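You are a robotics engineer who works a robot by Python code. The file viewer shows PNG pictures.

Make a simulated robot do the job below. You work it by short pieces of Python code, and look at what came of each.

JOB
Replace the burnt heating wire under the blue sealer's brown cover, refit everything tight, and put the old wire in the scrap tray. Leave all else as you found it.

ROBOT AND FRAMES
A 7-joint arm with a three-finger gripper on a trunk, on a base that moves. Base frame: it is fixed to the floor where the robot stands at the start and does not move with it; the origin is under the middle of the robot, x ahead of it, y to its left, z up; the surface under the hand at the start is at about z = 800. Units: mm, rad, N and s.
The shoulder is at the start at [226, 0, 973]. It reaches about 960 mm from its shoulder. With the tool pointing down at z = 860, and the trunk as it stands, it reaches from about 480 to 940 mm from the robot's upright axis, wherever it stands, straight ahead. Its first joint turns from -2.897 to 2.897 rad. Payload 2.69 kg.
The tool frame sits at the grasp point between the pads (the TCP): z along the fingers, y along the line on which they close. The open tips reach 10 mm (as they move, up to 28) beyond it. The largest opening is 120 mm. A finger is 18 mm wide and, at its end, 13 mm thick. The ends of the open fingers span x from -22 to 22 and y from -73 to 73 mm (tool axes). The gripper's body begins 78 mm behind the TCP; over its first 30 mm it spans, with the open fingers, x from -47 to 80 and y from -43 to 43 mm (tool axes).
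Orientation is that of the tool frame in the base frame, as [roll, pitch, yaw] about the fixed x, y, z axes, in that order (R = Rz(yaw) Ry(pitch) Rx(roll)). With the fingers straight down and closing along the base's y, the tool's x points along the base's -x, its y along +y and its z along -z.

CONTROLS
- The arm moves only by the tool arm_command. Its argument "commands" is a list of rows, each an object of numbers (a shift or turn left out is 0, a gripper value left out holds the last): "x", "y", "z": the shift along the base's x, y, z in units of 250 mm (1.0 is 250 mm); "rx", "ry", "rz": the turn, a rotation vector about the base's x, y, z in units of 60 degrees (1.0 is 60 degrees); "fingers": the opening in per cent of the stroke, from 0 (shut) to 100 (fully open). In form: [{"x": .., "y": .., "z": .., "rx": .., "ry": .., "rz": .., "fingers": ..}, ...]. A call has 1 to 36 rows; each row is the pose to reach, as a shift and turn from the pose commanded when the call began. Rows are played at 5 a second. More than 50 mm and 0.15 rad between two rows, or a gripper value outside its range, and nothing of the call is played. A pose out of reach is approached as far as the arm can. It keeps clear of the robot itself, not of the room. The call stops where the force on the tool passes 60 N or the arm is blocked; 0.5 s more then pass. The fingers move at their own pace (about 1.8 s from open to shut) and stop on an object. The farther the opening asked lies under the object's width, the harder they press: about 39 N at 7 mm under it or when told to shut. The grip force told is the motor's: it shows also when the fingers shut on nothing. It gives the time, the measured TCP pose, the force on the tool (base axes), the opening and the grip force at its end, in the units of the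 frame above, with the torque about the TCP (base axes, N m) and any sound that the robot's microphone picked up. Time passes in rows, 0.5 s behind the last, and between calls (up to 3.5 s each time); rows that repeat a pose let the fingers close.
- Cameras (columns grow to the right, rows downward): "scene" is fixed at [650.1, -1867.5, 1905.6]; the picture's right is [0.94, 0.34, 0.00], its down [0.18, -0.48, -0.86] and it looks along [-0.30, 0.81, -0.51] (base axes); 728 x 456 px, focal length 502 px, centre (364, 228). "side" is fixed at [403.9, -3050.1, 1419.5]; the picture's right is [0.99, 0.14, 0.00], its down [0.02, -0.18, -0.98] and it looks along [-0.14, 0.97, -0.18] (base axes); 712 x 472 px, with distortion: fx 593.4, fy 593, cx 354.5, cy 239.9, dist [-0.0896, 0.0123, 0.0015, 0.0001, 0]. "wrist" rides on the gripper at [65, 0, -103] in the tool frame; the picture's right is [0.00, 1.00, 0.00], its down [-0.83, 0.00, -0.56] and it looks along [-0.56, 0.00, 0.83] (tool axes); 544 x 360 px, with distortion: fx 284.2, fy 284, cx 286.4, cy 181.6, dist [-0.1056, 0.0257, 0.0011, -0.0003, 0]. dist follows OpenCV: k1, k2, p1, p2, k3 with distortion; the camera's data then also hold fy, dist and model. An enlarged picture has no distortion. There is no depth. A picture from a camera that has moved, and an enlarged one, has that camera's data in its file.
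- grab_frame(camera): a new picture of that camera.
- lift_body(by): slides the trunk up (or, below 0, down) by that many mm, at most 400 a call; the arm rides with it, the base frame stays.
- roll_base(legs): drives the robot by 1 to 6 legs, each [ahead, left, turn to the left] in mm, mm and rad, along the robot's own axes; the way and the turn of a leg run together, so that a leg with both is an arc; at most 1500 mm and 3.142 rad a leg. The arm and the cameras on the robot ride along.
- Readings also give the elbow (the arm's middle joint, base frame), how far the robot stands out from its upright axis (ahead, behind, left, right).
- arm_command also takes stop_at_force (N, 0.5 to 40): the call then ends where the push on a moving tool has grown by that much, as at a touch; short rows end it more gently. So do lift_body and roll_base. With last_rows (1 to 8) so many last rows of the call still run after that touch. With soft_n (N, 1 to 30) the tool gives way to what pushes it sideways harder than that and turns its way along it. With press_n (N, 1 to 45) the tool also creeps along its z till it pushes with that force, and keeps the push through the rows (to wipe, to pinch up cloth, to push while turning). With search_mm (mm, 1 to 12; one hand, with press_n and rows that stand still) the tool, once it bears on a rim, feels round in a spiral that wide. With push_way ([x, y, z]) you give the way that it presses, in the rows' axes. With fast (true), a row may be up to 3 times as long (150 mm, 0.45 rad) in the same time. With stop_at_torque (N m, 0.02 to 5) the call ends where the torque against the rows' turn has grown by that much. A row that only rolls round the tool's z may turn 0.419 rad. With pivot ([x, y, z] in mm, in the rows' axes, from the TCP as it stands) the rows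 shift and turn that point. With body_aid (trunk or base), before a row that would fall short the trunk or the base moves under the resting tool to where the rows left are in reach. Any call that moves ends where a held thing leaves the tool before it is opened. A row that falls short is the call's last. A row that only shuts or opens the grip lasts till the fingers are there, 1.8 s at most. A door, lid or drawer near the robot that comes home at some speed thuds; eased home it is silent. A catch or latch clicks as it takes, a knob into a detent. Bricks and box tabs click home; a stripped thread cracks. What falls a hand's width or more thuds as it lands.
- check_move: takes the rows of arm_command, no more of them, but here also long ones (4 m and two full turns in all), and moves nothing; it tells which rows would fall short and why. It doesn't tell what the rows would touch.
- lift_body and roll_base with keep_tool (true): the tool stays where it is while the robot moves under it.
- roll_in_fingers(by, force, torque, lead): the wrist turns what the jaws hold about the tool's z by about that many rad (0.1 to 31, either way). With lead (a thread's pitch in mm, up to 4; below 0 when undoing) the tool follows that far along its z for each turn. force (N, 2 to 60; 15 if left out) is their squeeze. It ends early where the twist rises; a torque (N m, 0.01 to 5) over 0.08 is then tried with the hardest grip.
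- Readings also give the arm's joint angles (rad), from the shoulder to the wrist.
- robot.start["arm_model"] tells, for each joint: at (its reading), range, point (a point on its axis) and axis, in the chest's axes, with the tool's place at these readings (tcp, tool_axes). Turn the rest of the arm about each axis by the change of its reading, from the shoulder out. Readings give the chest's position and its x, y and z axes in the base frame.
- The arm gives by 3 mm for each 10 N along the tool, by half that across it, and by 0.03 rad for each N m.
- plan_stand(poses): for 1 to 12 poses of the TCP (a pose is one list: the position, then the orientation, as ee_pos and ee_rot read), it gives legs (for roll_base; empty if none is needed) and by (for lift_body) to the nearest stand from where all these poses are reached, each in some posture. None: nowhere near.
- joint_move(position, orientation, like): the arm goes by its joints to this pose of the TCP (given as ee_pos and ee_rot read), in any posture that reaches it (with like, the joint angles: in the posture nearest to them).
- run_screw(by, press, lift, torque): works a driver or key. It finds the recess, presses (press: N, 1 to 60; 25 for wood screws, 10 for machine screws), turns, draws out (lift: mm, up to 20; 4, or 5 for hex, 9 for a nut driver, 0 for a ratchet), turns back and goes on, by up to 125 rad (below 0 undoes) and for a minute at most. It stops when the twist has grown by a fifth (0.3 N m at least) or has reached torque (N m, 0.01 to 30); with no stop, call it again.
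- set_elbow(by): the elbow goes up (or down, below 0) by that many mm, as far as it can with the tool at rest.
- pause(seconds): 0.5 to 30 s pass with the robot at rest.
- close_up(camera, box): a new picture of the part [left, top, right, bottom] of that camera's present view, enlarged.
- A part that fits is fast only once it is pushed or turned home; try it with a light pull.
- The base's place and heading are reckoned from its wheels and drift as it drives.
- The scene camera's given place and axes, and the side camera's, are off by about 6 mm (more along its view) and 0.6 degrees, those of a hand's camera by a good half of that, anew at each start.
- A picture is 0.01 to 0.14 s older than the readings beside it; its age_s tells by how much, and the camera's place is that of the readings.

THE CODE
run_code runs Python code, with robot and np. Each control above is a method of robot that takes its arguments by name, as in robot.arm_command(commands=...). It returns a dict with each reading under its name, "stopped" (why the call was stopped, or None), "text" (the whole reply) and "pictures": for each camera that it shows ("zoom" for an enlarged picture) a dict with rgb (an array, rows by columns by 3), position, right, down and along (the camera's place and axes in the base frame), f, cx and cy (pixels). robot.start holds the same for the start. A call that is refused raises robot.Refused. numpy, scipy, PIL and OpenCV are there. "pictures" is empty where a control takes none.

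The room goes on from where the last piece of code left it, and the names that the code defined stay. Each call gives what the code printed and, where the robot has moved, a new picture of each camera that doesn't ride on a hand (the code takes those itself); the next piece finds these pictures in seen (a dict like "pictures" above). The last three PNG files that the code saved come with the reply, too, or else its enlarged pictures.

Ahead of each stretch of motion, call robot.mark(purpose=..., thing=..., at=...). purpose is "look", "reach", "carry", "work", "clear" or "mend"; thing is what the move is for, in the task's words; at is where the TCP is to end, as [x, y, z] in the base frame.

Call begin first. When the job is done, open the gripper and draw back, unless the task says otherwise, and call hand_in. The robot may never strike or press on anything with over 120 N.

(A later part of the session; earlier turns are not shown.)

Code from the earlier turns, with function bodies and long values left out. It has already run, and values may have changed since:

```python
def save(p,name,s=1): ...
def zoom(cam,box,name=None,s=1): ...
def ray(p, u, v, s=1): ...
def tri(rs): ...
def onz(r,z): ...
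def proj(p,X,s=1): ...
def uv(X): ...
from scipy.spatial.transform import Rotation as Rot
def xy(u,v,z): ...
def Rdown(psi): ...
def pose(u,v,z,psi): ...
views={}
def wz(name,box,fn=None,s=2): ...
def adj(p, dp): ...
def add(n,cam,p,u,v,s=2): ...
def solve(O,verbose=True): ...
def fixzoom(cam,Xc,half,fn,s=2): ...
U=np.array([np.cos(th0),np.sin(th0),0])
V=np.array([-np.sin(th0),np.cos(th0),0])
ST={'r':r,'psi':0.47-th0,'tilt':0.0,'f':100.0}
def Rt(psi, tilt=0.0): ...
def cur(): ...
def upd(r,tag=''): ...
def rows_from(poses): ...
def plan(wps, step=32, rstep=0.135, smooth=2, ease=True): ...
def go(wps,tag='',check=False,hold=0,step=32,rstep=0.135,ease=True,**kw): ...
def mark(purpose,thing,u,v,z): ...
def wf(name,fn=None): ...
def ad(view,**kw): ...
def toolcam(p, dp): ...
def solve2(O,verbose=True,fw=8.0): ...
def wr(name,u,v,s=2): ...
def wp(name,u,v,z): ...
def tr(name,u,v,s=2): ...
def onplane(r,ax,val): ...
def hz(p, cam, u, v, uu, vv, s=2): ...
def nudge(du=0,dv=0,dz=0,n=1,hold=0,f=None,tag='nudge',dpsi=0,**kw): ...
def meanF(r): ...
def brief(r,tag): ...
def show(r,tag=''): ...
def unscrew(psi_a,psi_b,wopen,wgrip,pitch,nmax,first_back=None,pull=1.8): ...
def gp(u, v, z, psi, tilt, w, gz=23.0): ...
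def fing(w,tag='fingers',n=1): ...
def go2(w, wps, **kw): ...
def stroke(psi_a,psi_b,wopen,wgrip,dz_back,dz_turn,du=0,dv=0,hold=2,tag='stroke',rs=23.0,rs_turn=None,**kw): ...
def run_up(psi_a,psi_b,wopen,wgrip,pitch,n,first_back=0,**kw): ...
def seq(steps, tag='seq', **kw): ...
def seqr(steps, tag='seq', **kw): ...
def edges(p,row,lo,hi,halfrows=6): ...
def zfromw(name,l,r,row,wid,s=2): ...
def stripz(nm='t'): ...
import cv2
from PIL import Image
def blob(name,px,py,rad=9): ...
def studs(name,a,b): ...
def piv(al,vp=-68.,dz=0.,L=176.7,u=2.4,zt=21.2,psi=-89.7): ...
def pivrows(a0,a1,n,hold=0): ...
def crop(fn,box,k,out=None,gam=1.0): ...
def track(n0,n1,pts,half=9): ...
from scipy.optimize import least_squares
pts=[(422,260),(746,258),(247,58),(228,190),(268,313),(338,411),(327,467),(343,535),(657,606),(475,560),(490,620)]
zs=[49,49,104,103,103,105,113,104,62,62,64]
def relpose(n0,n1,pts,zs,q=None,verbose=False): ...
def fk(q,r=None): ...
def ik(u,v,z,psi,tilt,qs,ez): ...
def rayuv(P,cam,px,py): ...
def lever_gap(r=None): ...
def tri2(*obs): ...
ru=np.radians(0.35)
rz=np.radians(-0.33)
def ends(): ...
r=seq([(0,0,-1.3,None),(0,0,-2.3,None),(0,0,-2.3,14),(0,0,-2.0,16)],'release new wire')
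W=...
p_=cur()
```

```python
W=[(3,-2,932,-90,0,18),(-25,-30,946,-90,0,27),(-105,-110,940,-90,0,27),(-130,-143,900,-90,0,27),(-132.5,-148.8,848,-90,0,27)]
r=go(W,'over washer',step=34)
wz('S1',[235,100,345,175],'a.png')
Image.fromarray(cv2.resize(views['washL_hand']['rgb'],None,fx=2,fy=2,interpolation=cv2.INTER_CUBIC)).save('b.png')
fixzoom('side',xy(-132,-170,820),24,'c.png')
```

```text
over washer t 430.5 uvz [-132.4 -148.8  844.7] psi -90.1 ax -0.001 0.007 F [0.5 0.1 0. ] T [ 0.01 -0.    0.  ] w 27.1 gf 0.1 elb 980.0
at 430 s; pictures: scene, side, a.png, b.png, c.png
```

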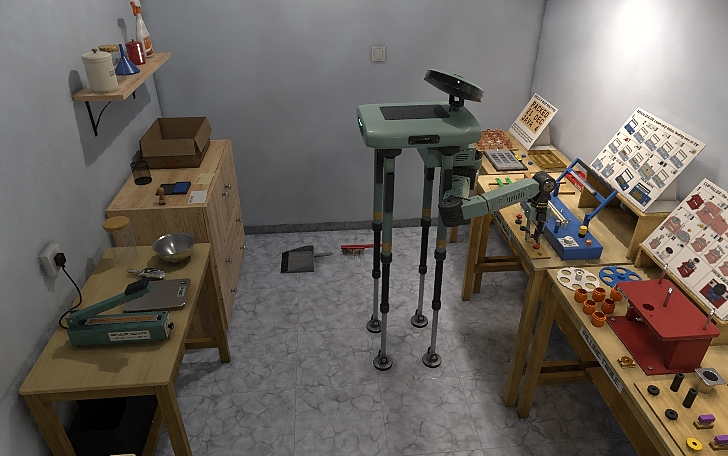

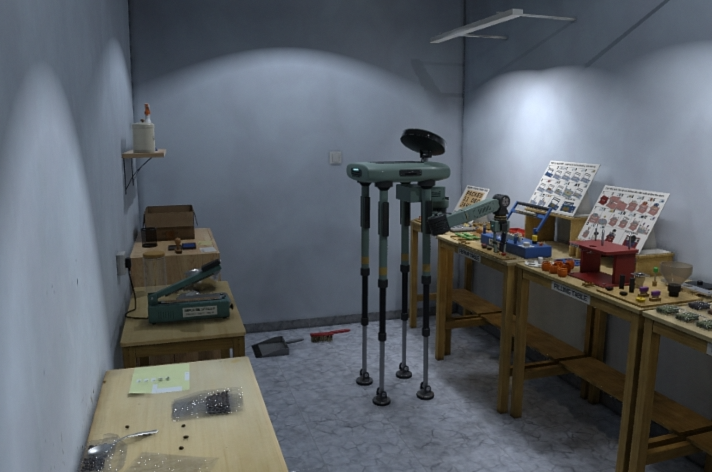

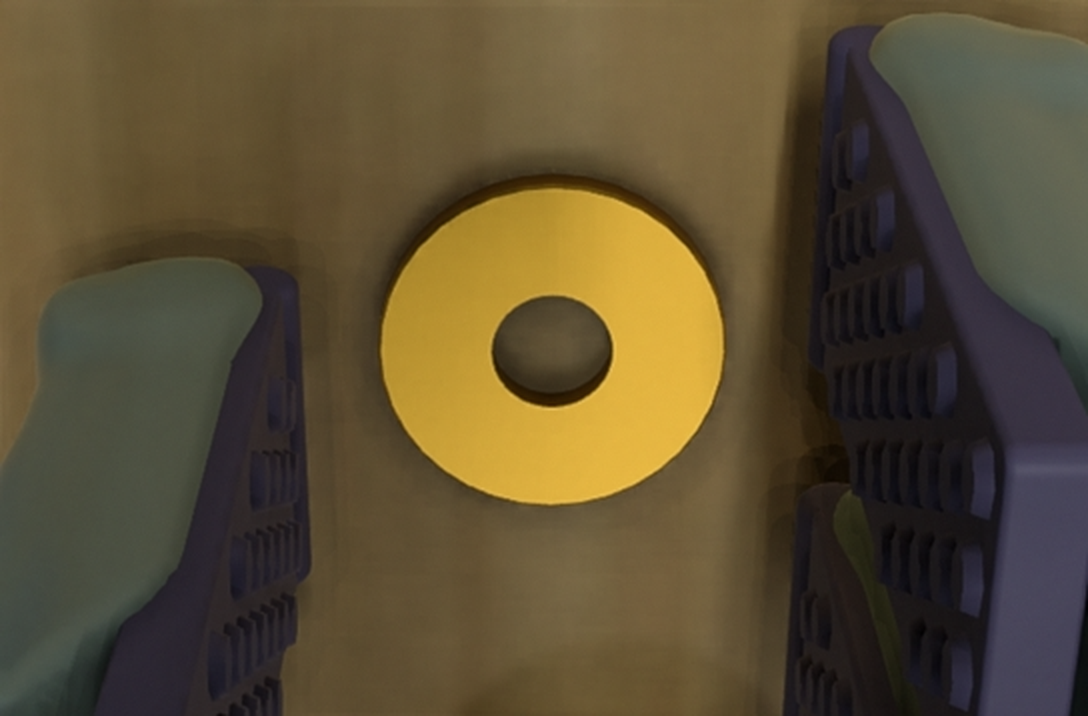

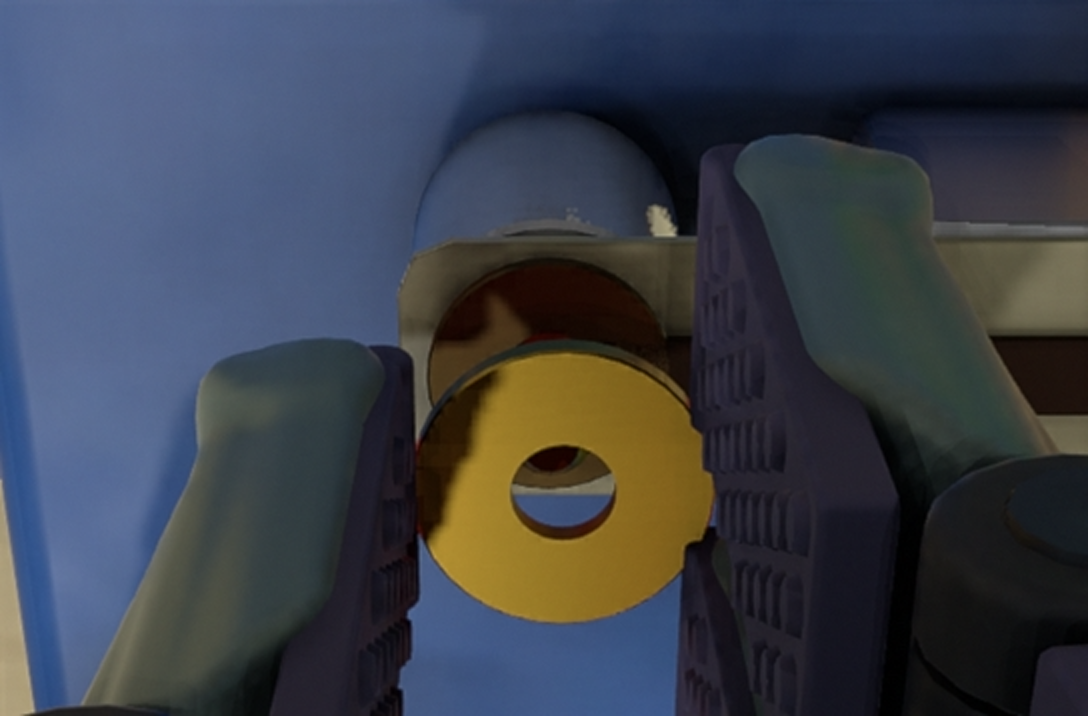

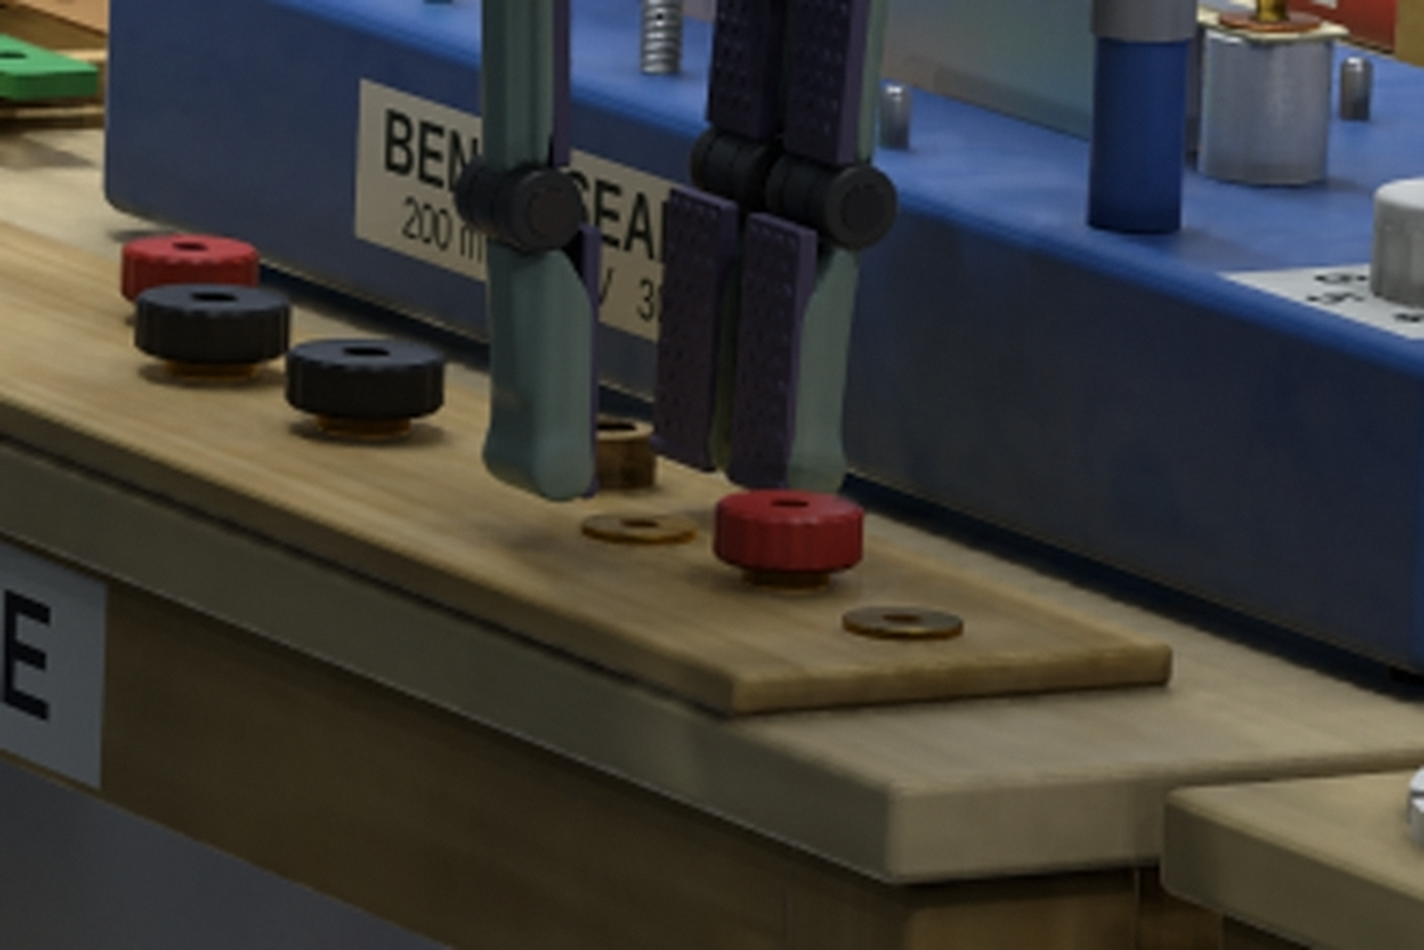

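```python
def circ(name,P,R):
    # P: pixels on a level circle of radius R -> centre in the tool frame
    rays=[tr(name,*p) for p in P]
    def res(x): return [np.linalg.norm((onplane(r_,2,x[2])-x)[:2])-R for r_ in rays]
    s=least_squares(res,[0,0,30.]);return s.x
print('washer',np.round(circ('S1',[(381,348),(724,348),(553,188),(553,505)],10),2))
print('in hand',np.round(circ('washL_hand',[(416,490),(716,492),(564,352),(564,623)],10),2))
```

```text
washer [-0.86  0.06 39.47]
in hand [-1.89  0.98 29.37]
at 430 s; pictures: none, as the robot has not moved
```

```python
r=seq([(-0.7,0.8,-4,None),(-0.7,0.8,-7.5,None),(-0.7,0.8,-9,None),(-0.7,0.8,-10,None),(-0.7,0.8,-11,None),(-0.7,0.8,-12,None)],'touch plank',stop_at_force=2.5)
r=seq([(0,0,-0.3,22),(0,0,-0.6,15),(0,0,-0.6,15),(0,0,-0.6,15)],'pinch washer')
wz('S2',[235,100,345,175],'a.png')
fixzoom('side',xy(-132,-170,820),24,'c.png')
```

```text
touch plank t 432.1 uvz [-133.7 -148.4  836. ] psi -90.0 ax -0.001 0.004 F [ 1.   0.2 -0.3] T [ 0.   -0.01  0.02] w 27.1 gf 0.1 elb 964.0 STOP stopped in row 6: the force on the tool changed by as much as was asked; the commanded pose now lies on the row's line, as far along as the tool got
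    stopped in row 6: the force on the tool changed by as much as was asked; the commanded pose now lies on the row's line, as far along as the tool got
pinch washer t 434.0 uvz [-133.3 -149.9  837.1] psi -90.0 ax 0.002 0.002 F [0.3 0.2 3.7] T [-0.    0.04  0.03] w 15.0 gf 0.1 elb 964.0
at 434 s; pictures: scene, side, a.png, c.png
```

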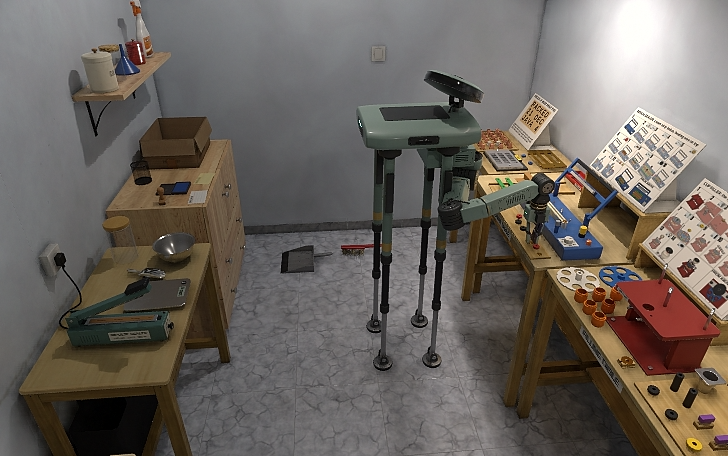

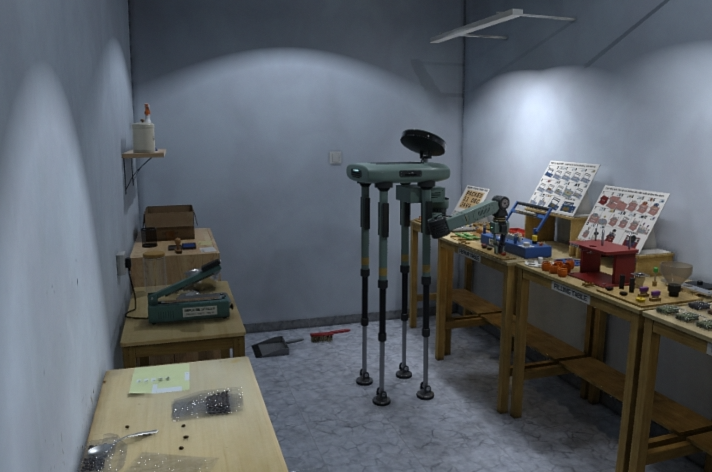

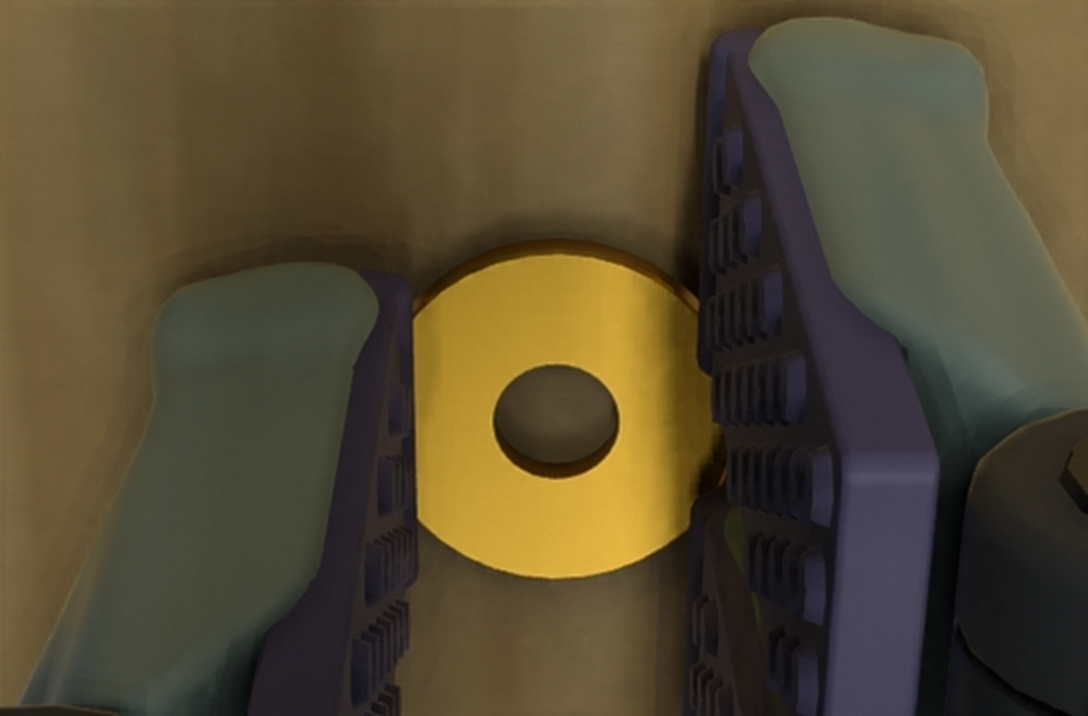

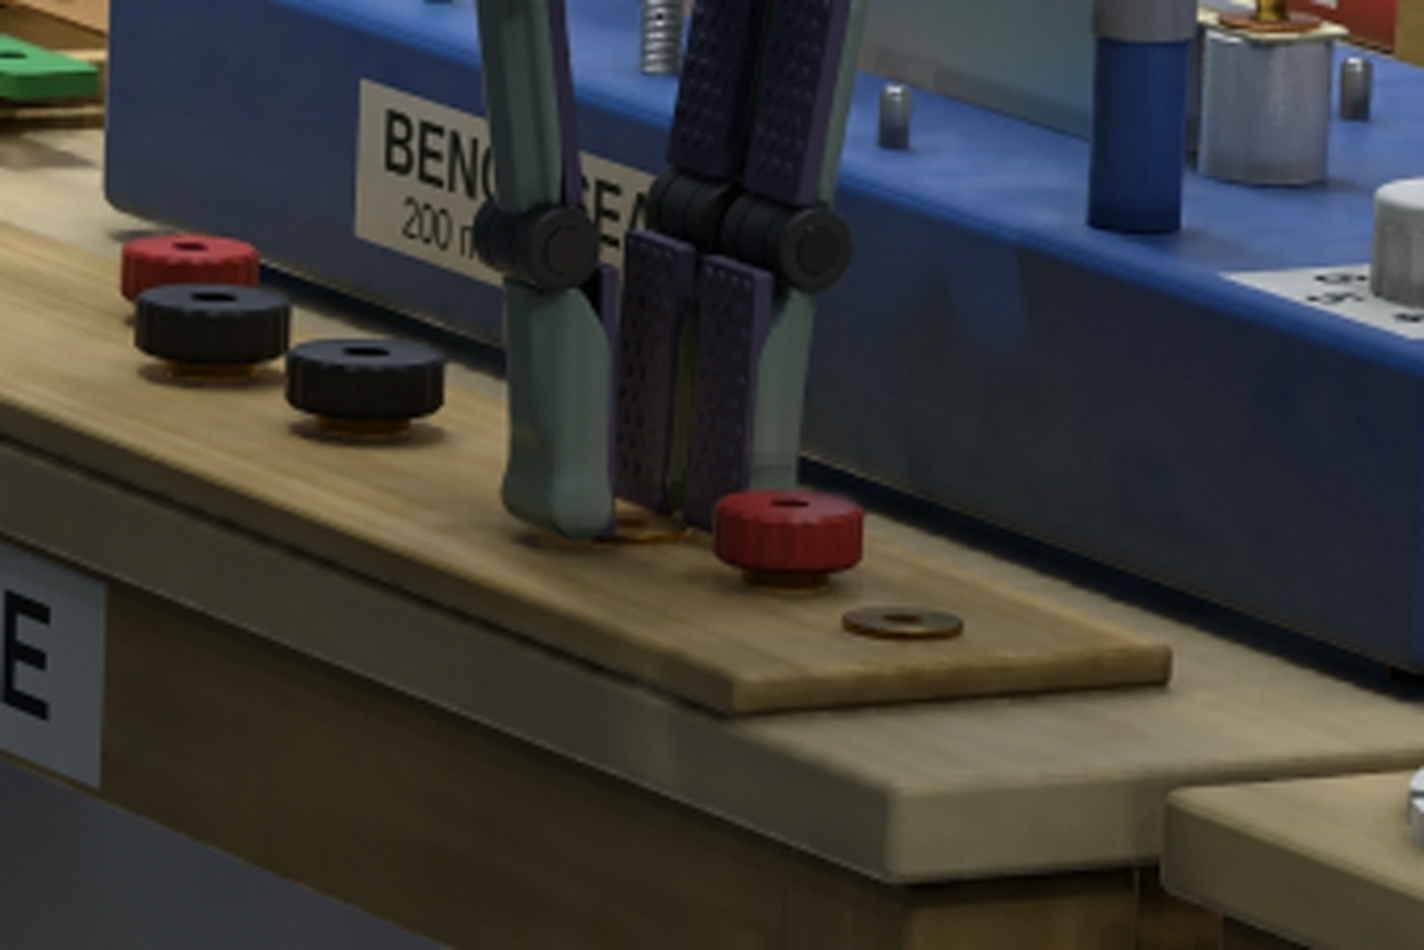

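```python
def edgepts(name,c,R0_,angs,sign=-1):
    g=cv2.resize(views[name]['rgb'],None,fx=2,fy=2,interpolation=cv2.INTER_CUBIC).astype(float);g=cv2.GaussianBlur(g,(0,0),1.2);L=g[...,0]+g[...,1]
    out=[]
    for a in np.radians(angs):
        rr=np.arange(R0_*0.85,R0_*1.15,0.25);xs=c[0]+rr*np.cos(a);ys=c[1]+rr*np.sin(a)*0.92
        v=cv2.remap(L.astype(np.float32),xs[None].astype(np.float32),ys[None].astype(np.float32),cv2.INTER_LINEAR)[0]
        k=np.argmax(sign*np.gradient(v));out.append((xs[k]+.5,ys[k]+.5))
    return out
A_=list(range(50,131,10))+list(range(230,311,10))
for n,c,R_ in (('S1',(553,347),172),('S2',(556,416),177)):
    P=edgepts(n,c,R_,A_);print(n,np.round(circ(n,P,10),2))
print('hand',np.round(circ('washL_hand',[(564,352),(564,623),(416,490),(716,492),(460,586),(668,586)],10),2))
print([k for k in views if k[0] in 'ZQw'])
fixzoom('side',xy(-132,-150,815),10,'c.png')
crop('c.png',(520,380,900,560),4,'d.png',0.75)
wz('S2t',[265,120,300,145],'a.png')
```

```text
S1 [-0.91  0.05 39.61]
S2 [-1.58  0.19 31.79]
hand [-1.83  0.96 29.21]
['Q', 'Q1', 'Q2', 'washL_hand', 'Z1', 'Z2']
at 434 s; pictures: c.png, d.png, a.png
```

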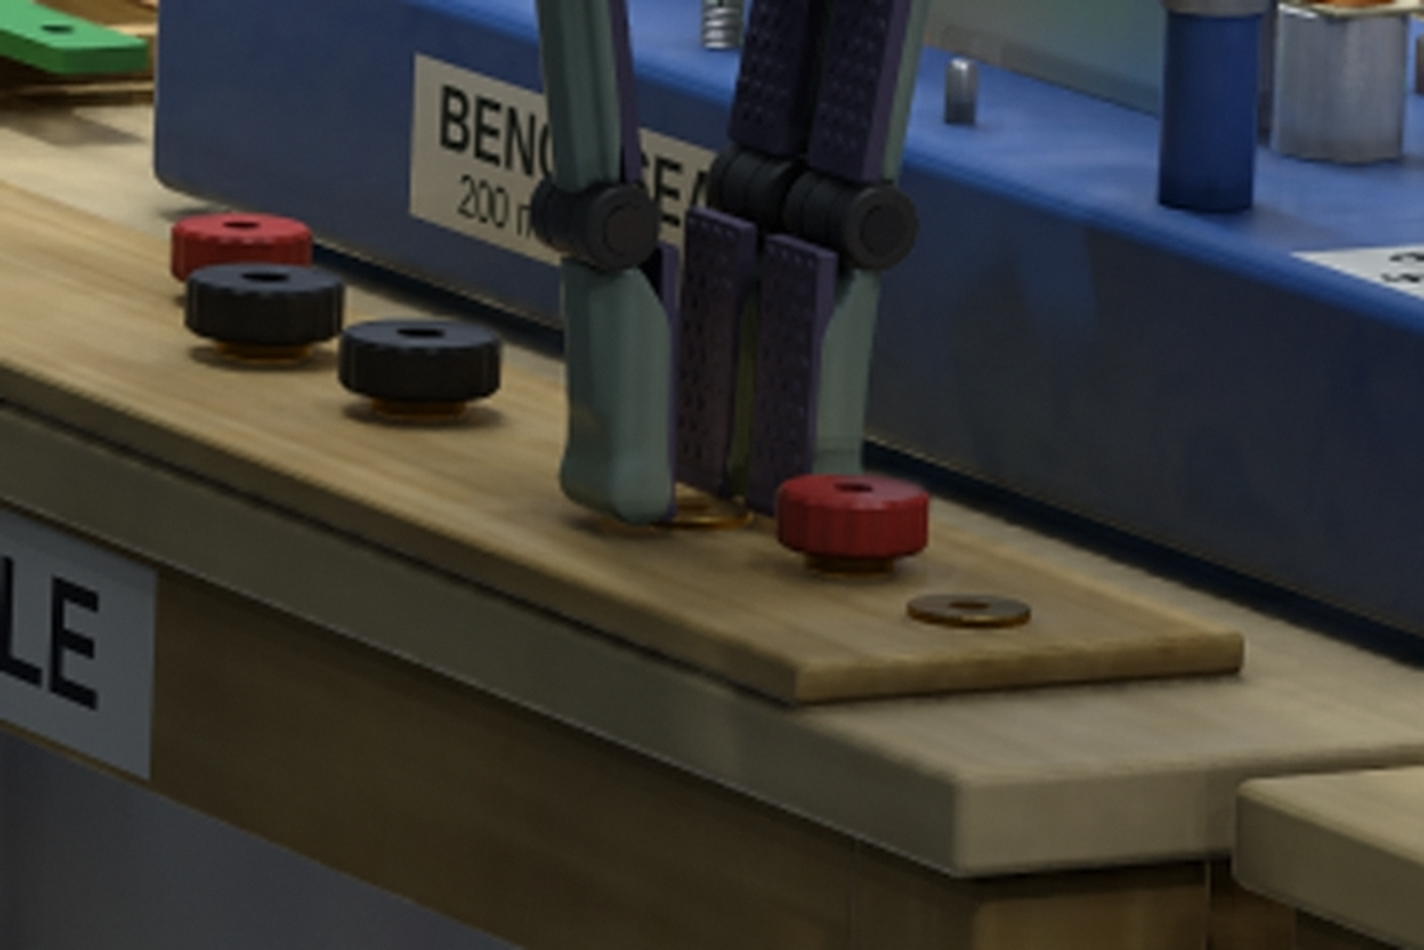

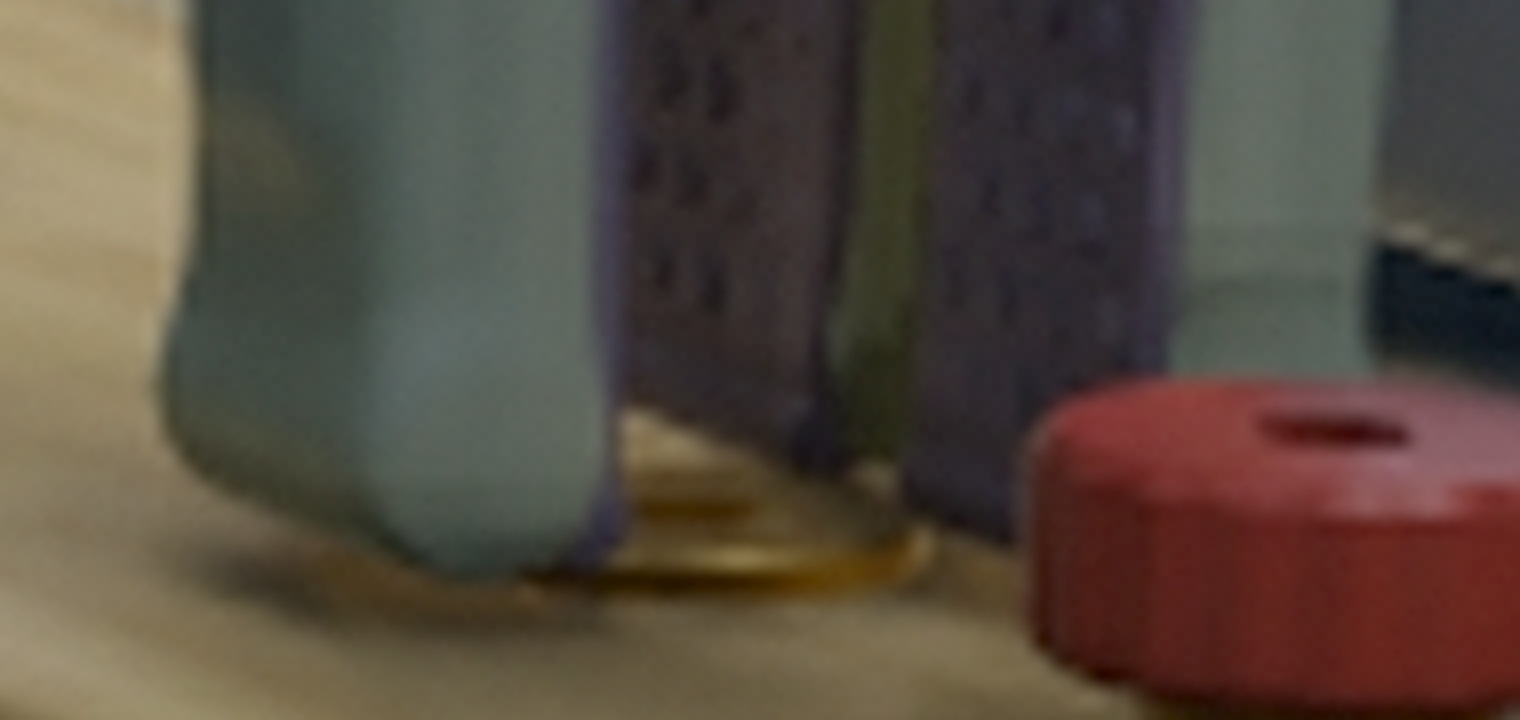

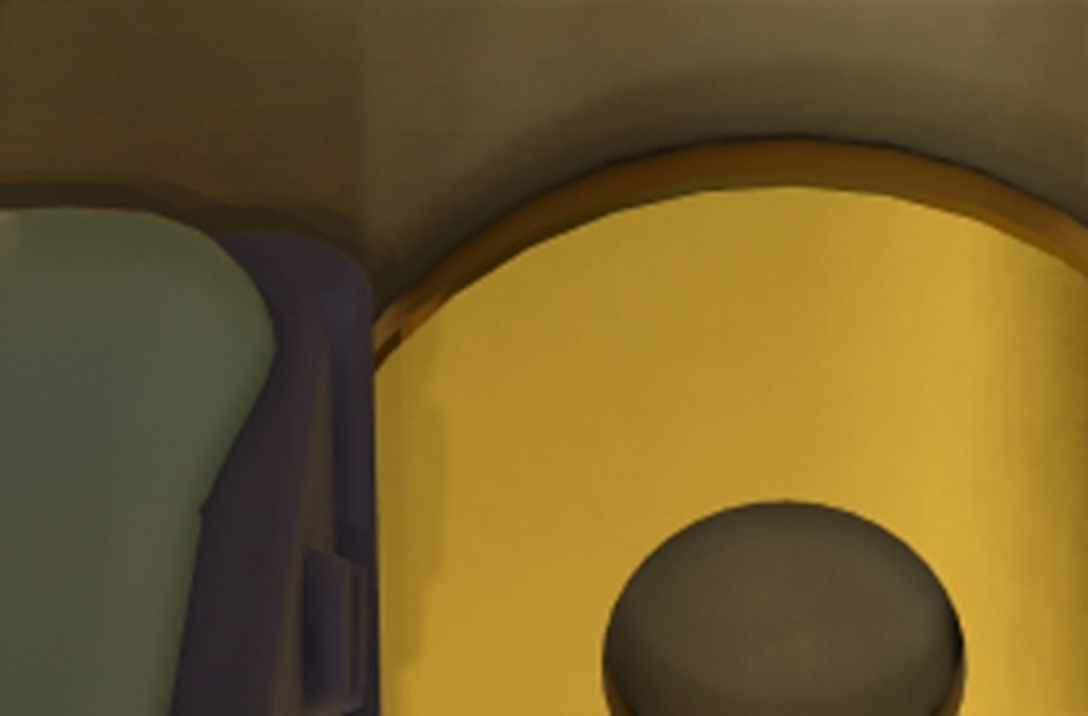

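```python
mark('mend','left washer',-133,-149,835.5)
r=seq([(0,0,0.8,24),(0,0,0,24),(0,0,-1.2,24),(0,0,-2.4,24),(0,0,-2.4,24),(0,0,-2.4,24)],'press plank')
print(meanF(r))
r=seq([(0,0,-0.3,19.5),(0,0,-0.5,16),(0,0,-0.5,16),(0,0,-0.5,16),(0,0,-0.5,16)],'pinch washer')
print(meanF(r))
wz('S3',[235,100,345,175],'a.png')
P=edgepts('S3',(556,425),178,A_);print(np.round(circ('S3',P,10),2))
fixzoom('side',xy(-132,-150,815),10,'c.png')
crop('c.png',(520,380,900,560),4,'d.png',0.75);pass
```

```text
press plank t 435.6 uvz [-134.1 -149.1  836.6] psi -90.1 ax 0.002 0.001 F [0.6 0.1 7.4] T [-0.07  0.08  0.05] w 23.9 gf 0.1 elb 964.0 
[0.58 0.09 7.37]
pinch washer t 437.2 uvz [-134.7 -149.2  836.2] psi -90.1 ax -0.001 -0.001 F [-2.3  0.4  8.1] T [0.   0.03 0.03] w 18.4 gf 7.5 elb 964.0 
[-2.33  0.37  8.08]
[-2.43  0.72 30.72]
at 437 s; pictures: scene, side, a.png, c.png, d.png
```

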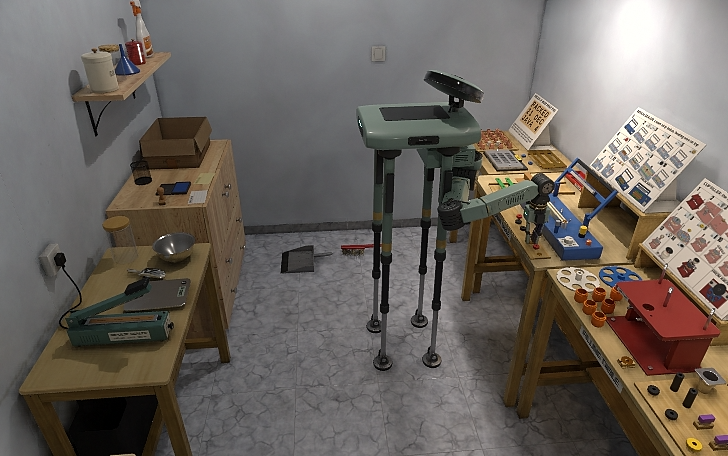

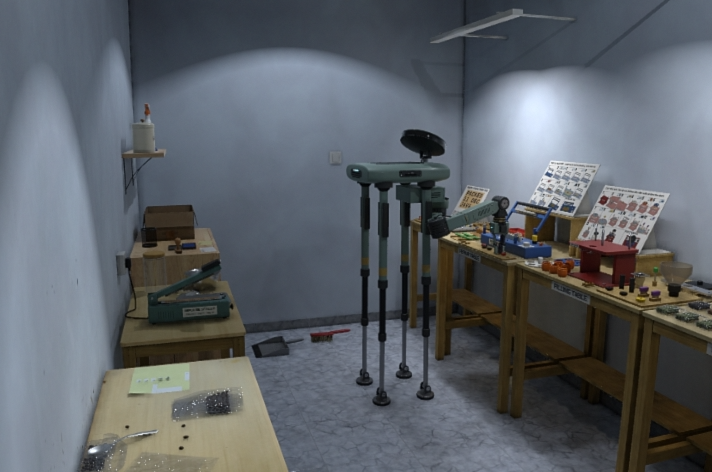

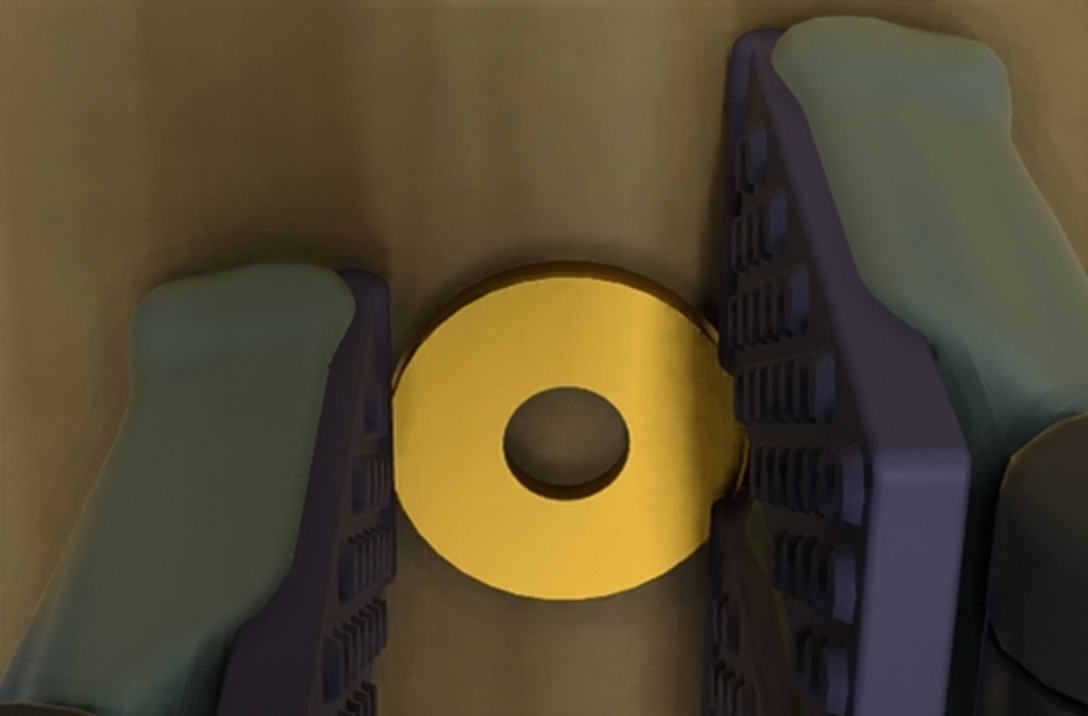

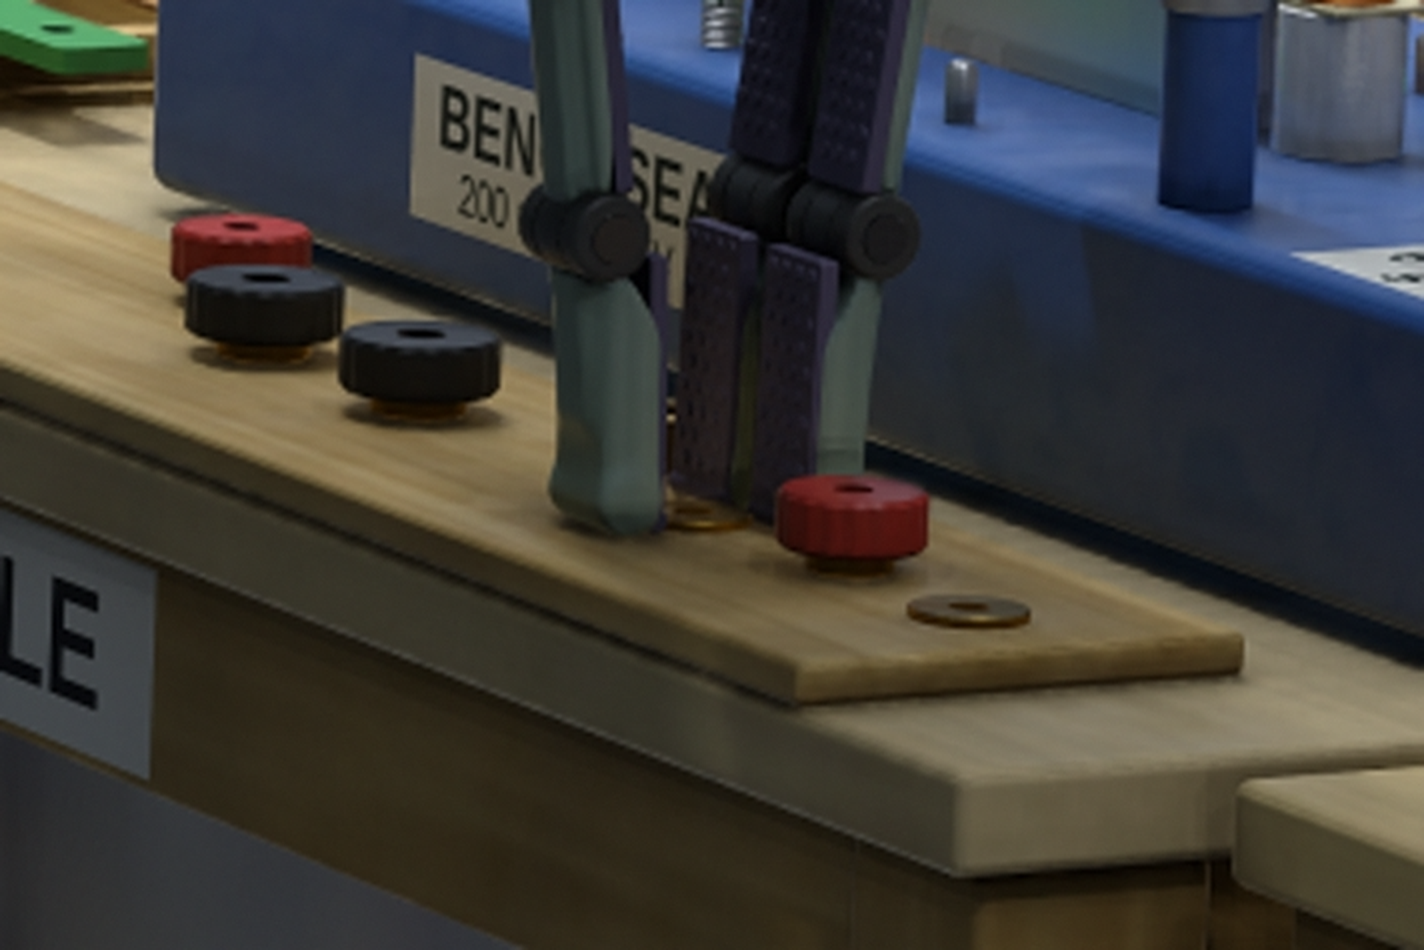

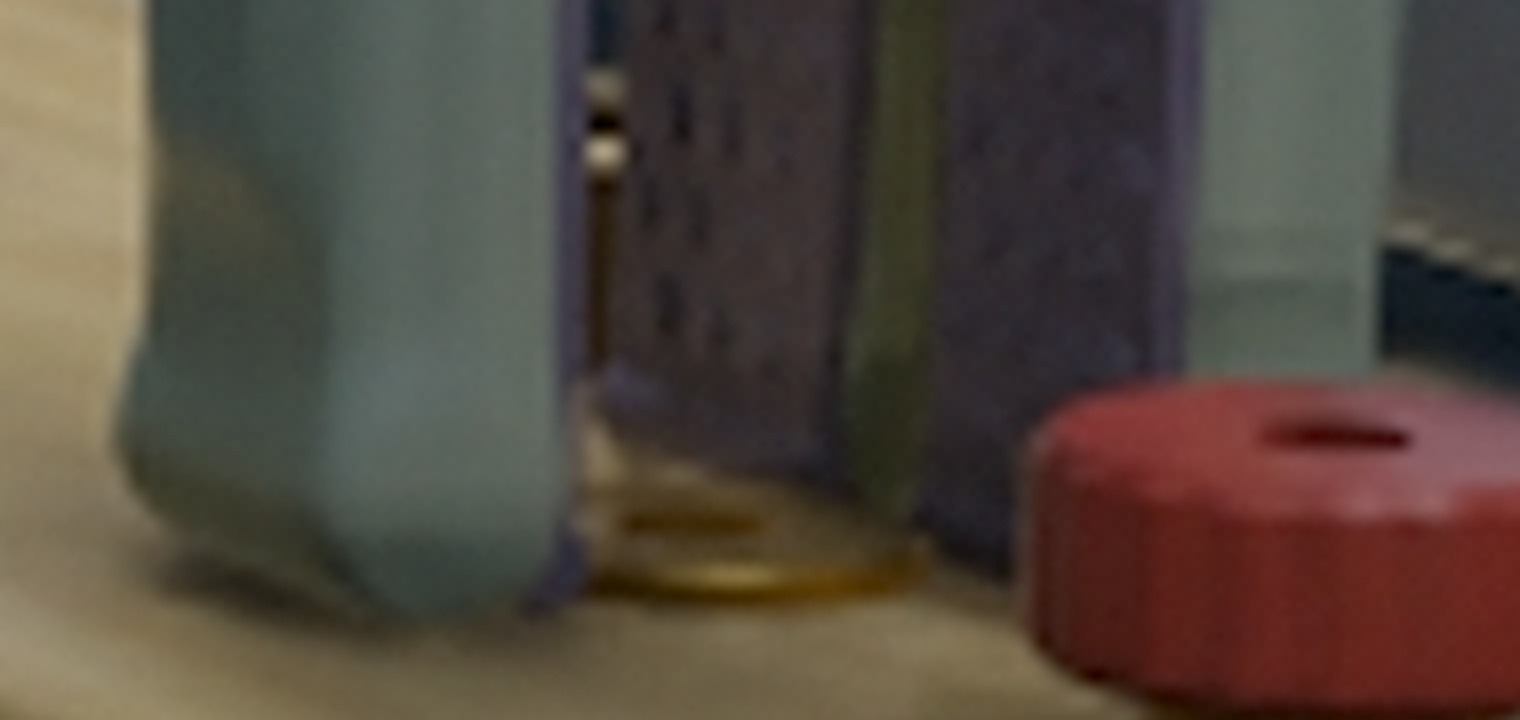

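```python
mark('carry','left washer onto its stud',2.7,123.6,917)
r=seq([(0,0,1.5,None),(0,0,3.5,None),(0,0,6,None),(0,0,11,None),(0,0,17,None),(0,0,17,None)],'lift washer')
wz('S4',[235,100,345,175],'a.png')
P=edgepts('S4',(566,435),178,A_);print(np.round(circ('S4',P,10),2))
fixzoom('side',xy(-132,-150,815),10,'c.png');pass
```

```text
lift washer t 438.6 uvz [-133.8 -147.2  840.2] psi -90.1 ax -0.001 -0.001 F [0.  0.1 0.3] T [-0.04  0.02 -0.02] w 15.4 gf 0.0 elb 967.4 STOP stopped in row 5: the held thing left the tool; the commanded pose is now the measured one
    stopped in row 5: the held thing left the tool; the commanded pose is now the measured one
[ 4.17  0.39 17.93]
at 439 s; pictures: scene, side, a.png, c.png
```

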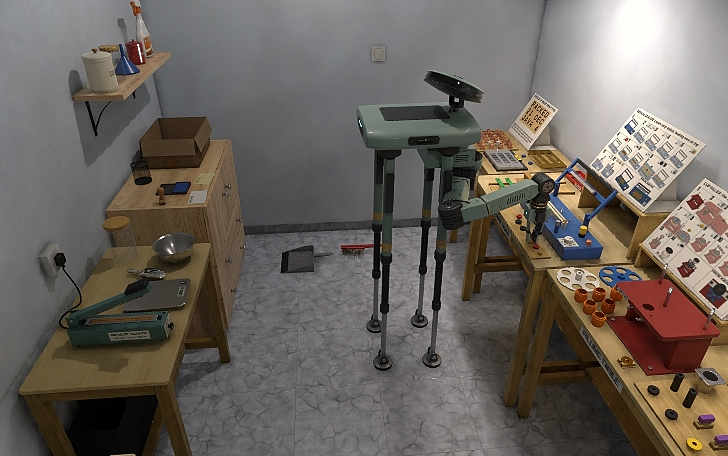

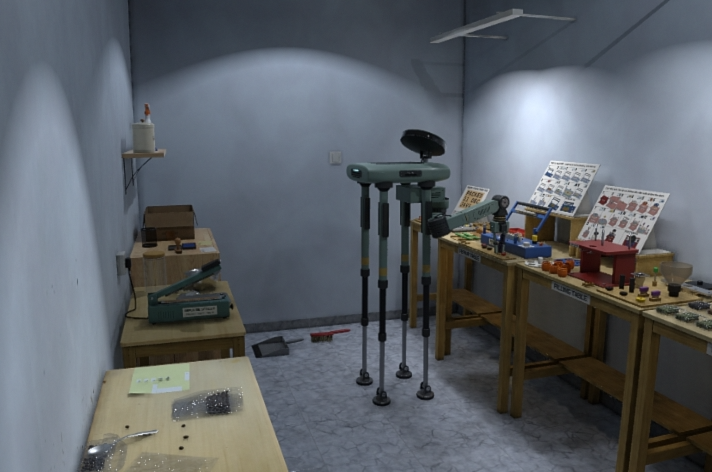

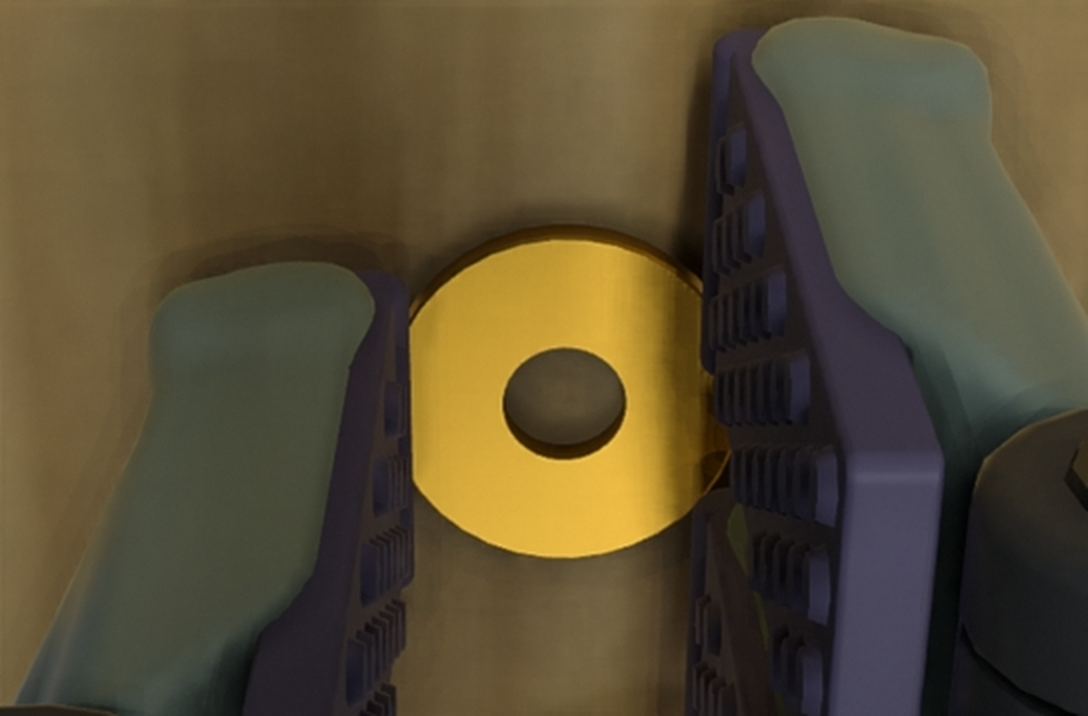

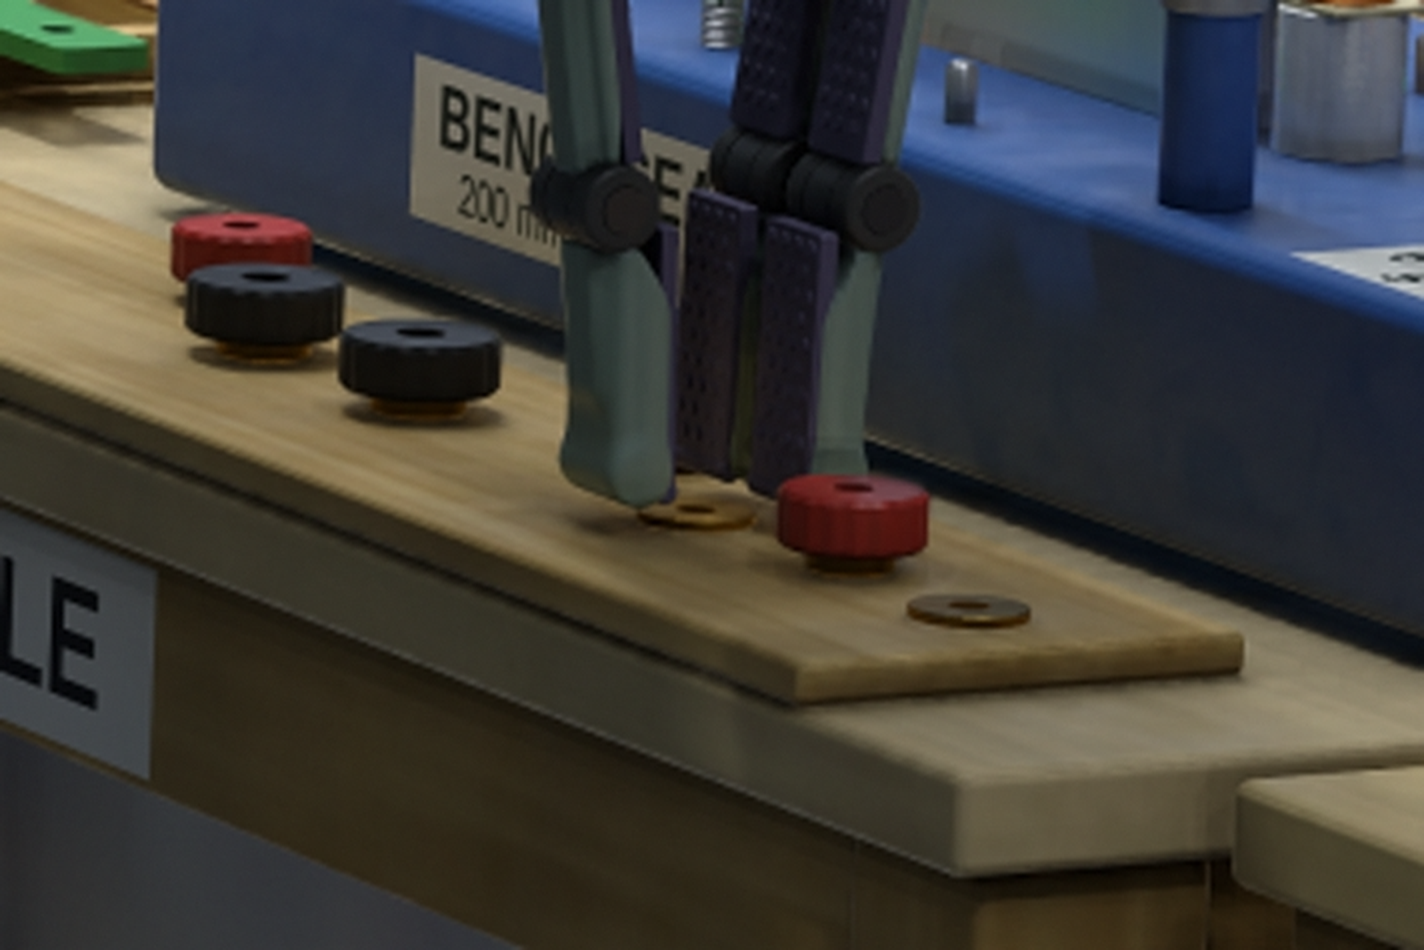

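```python
mark('reach','right washer',-132.6,-231.4,837)
ST['tilt']=0.0
W=[(-134,-150,857,-92,0,20),(-133.5,-190,862,-112,0,24),(-132.8,-226,857,-132,0,25),(-132.6,-231.4,846,-135,0,25)]
go(W,check=True)
r=go(W,'over washer 2',step=26,rstep=0.14)
wz('S5',[235,100,345,175],'a.png')
wf('S5f','b.png')
fixzoom('side',xy(-145,-245,815),10,'c.png');pass
```

```text
8 every row is in reach
over washer 2 t 440.7 uvz [-134.  -232.6  845.8] psi -134.9 ax -0.003 0.003 F [-0.4 -0.2 -0.7] T [0.02 0.01 0.  ] w 24.6 gf 0.1 elb 990.5
at 441 s; pictures: scene, side, a.png, b.png, c.png
```

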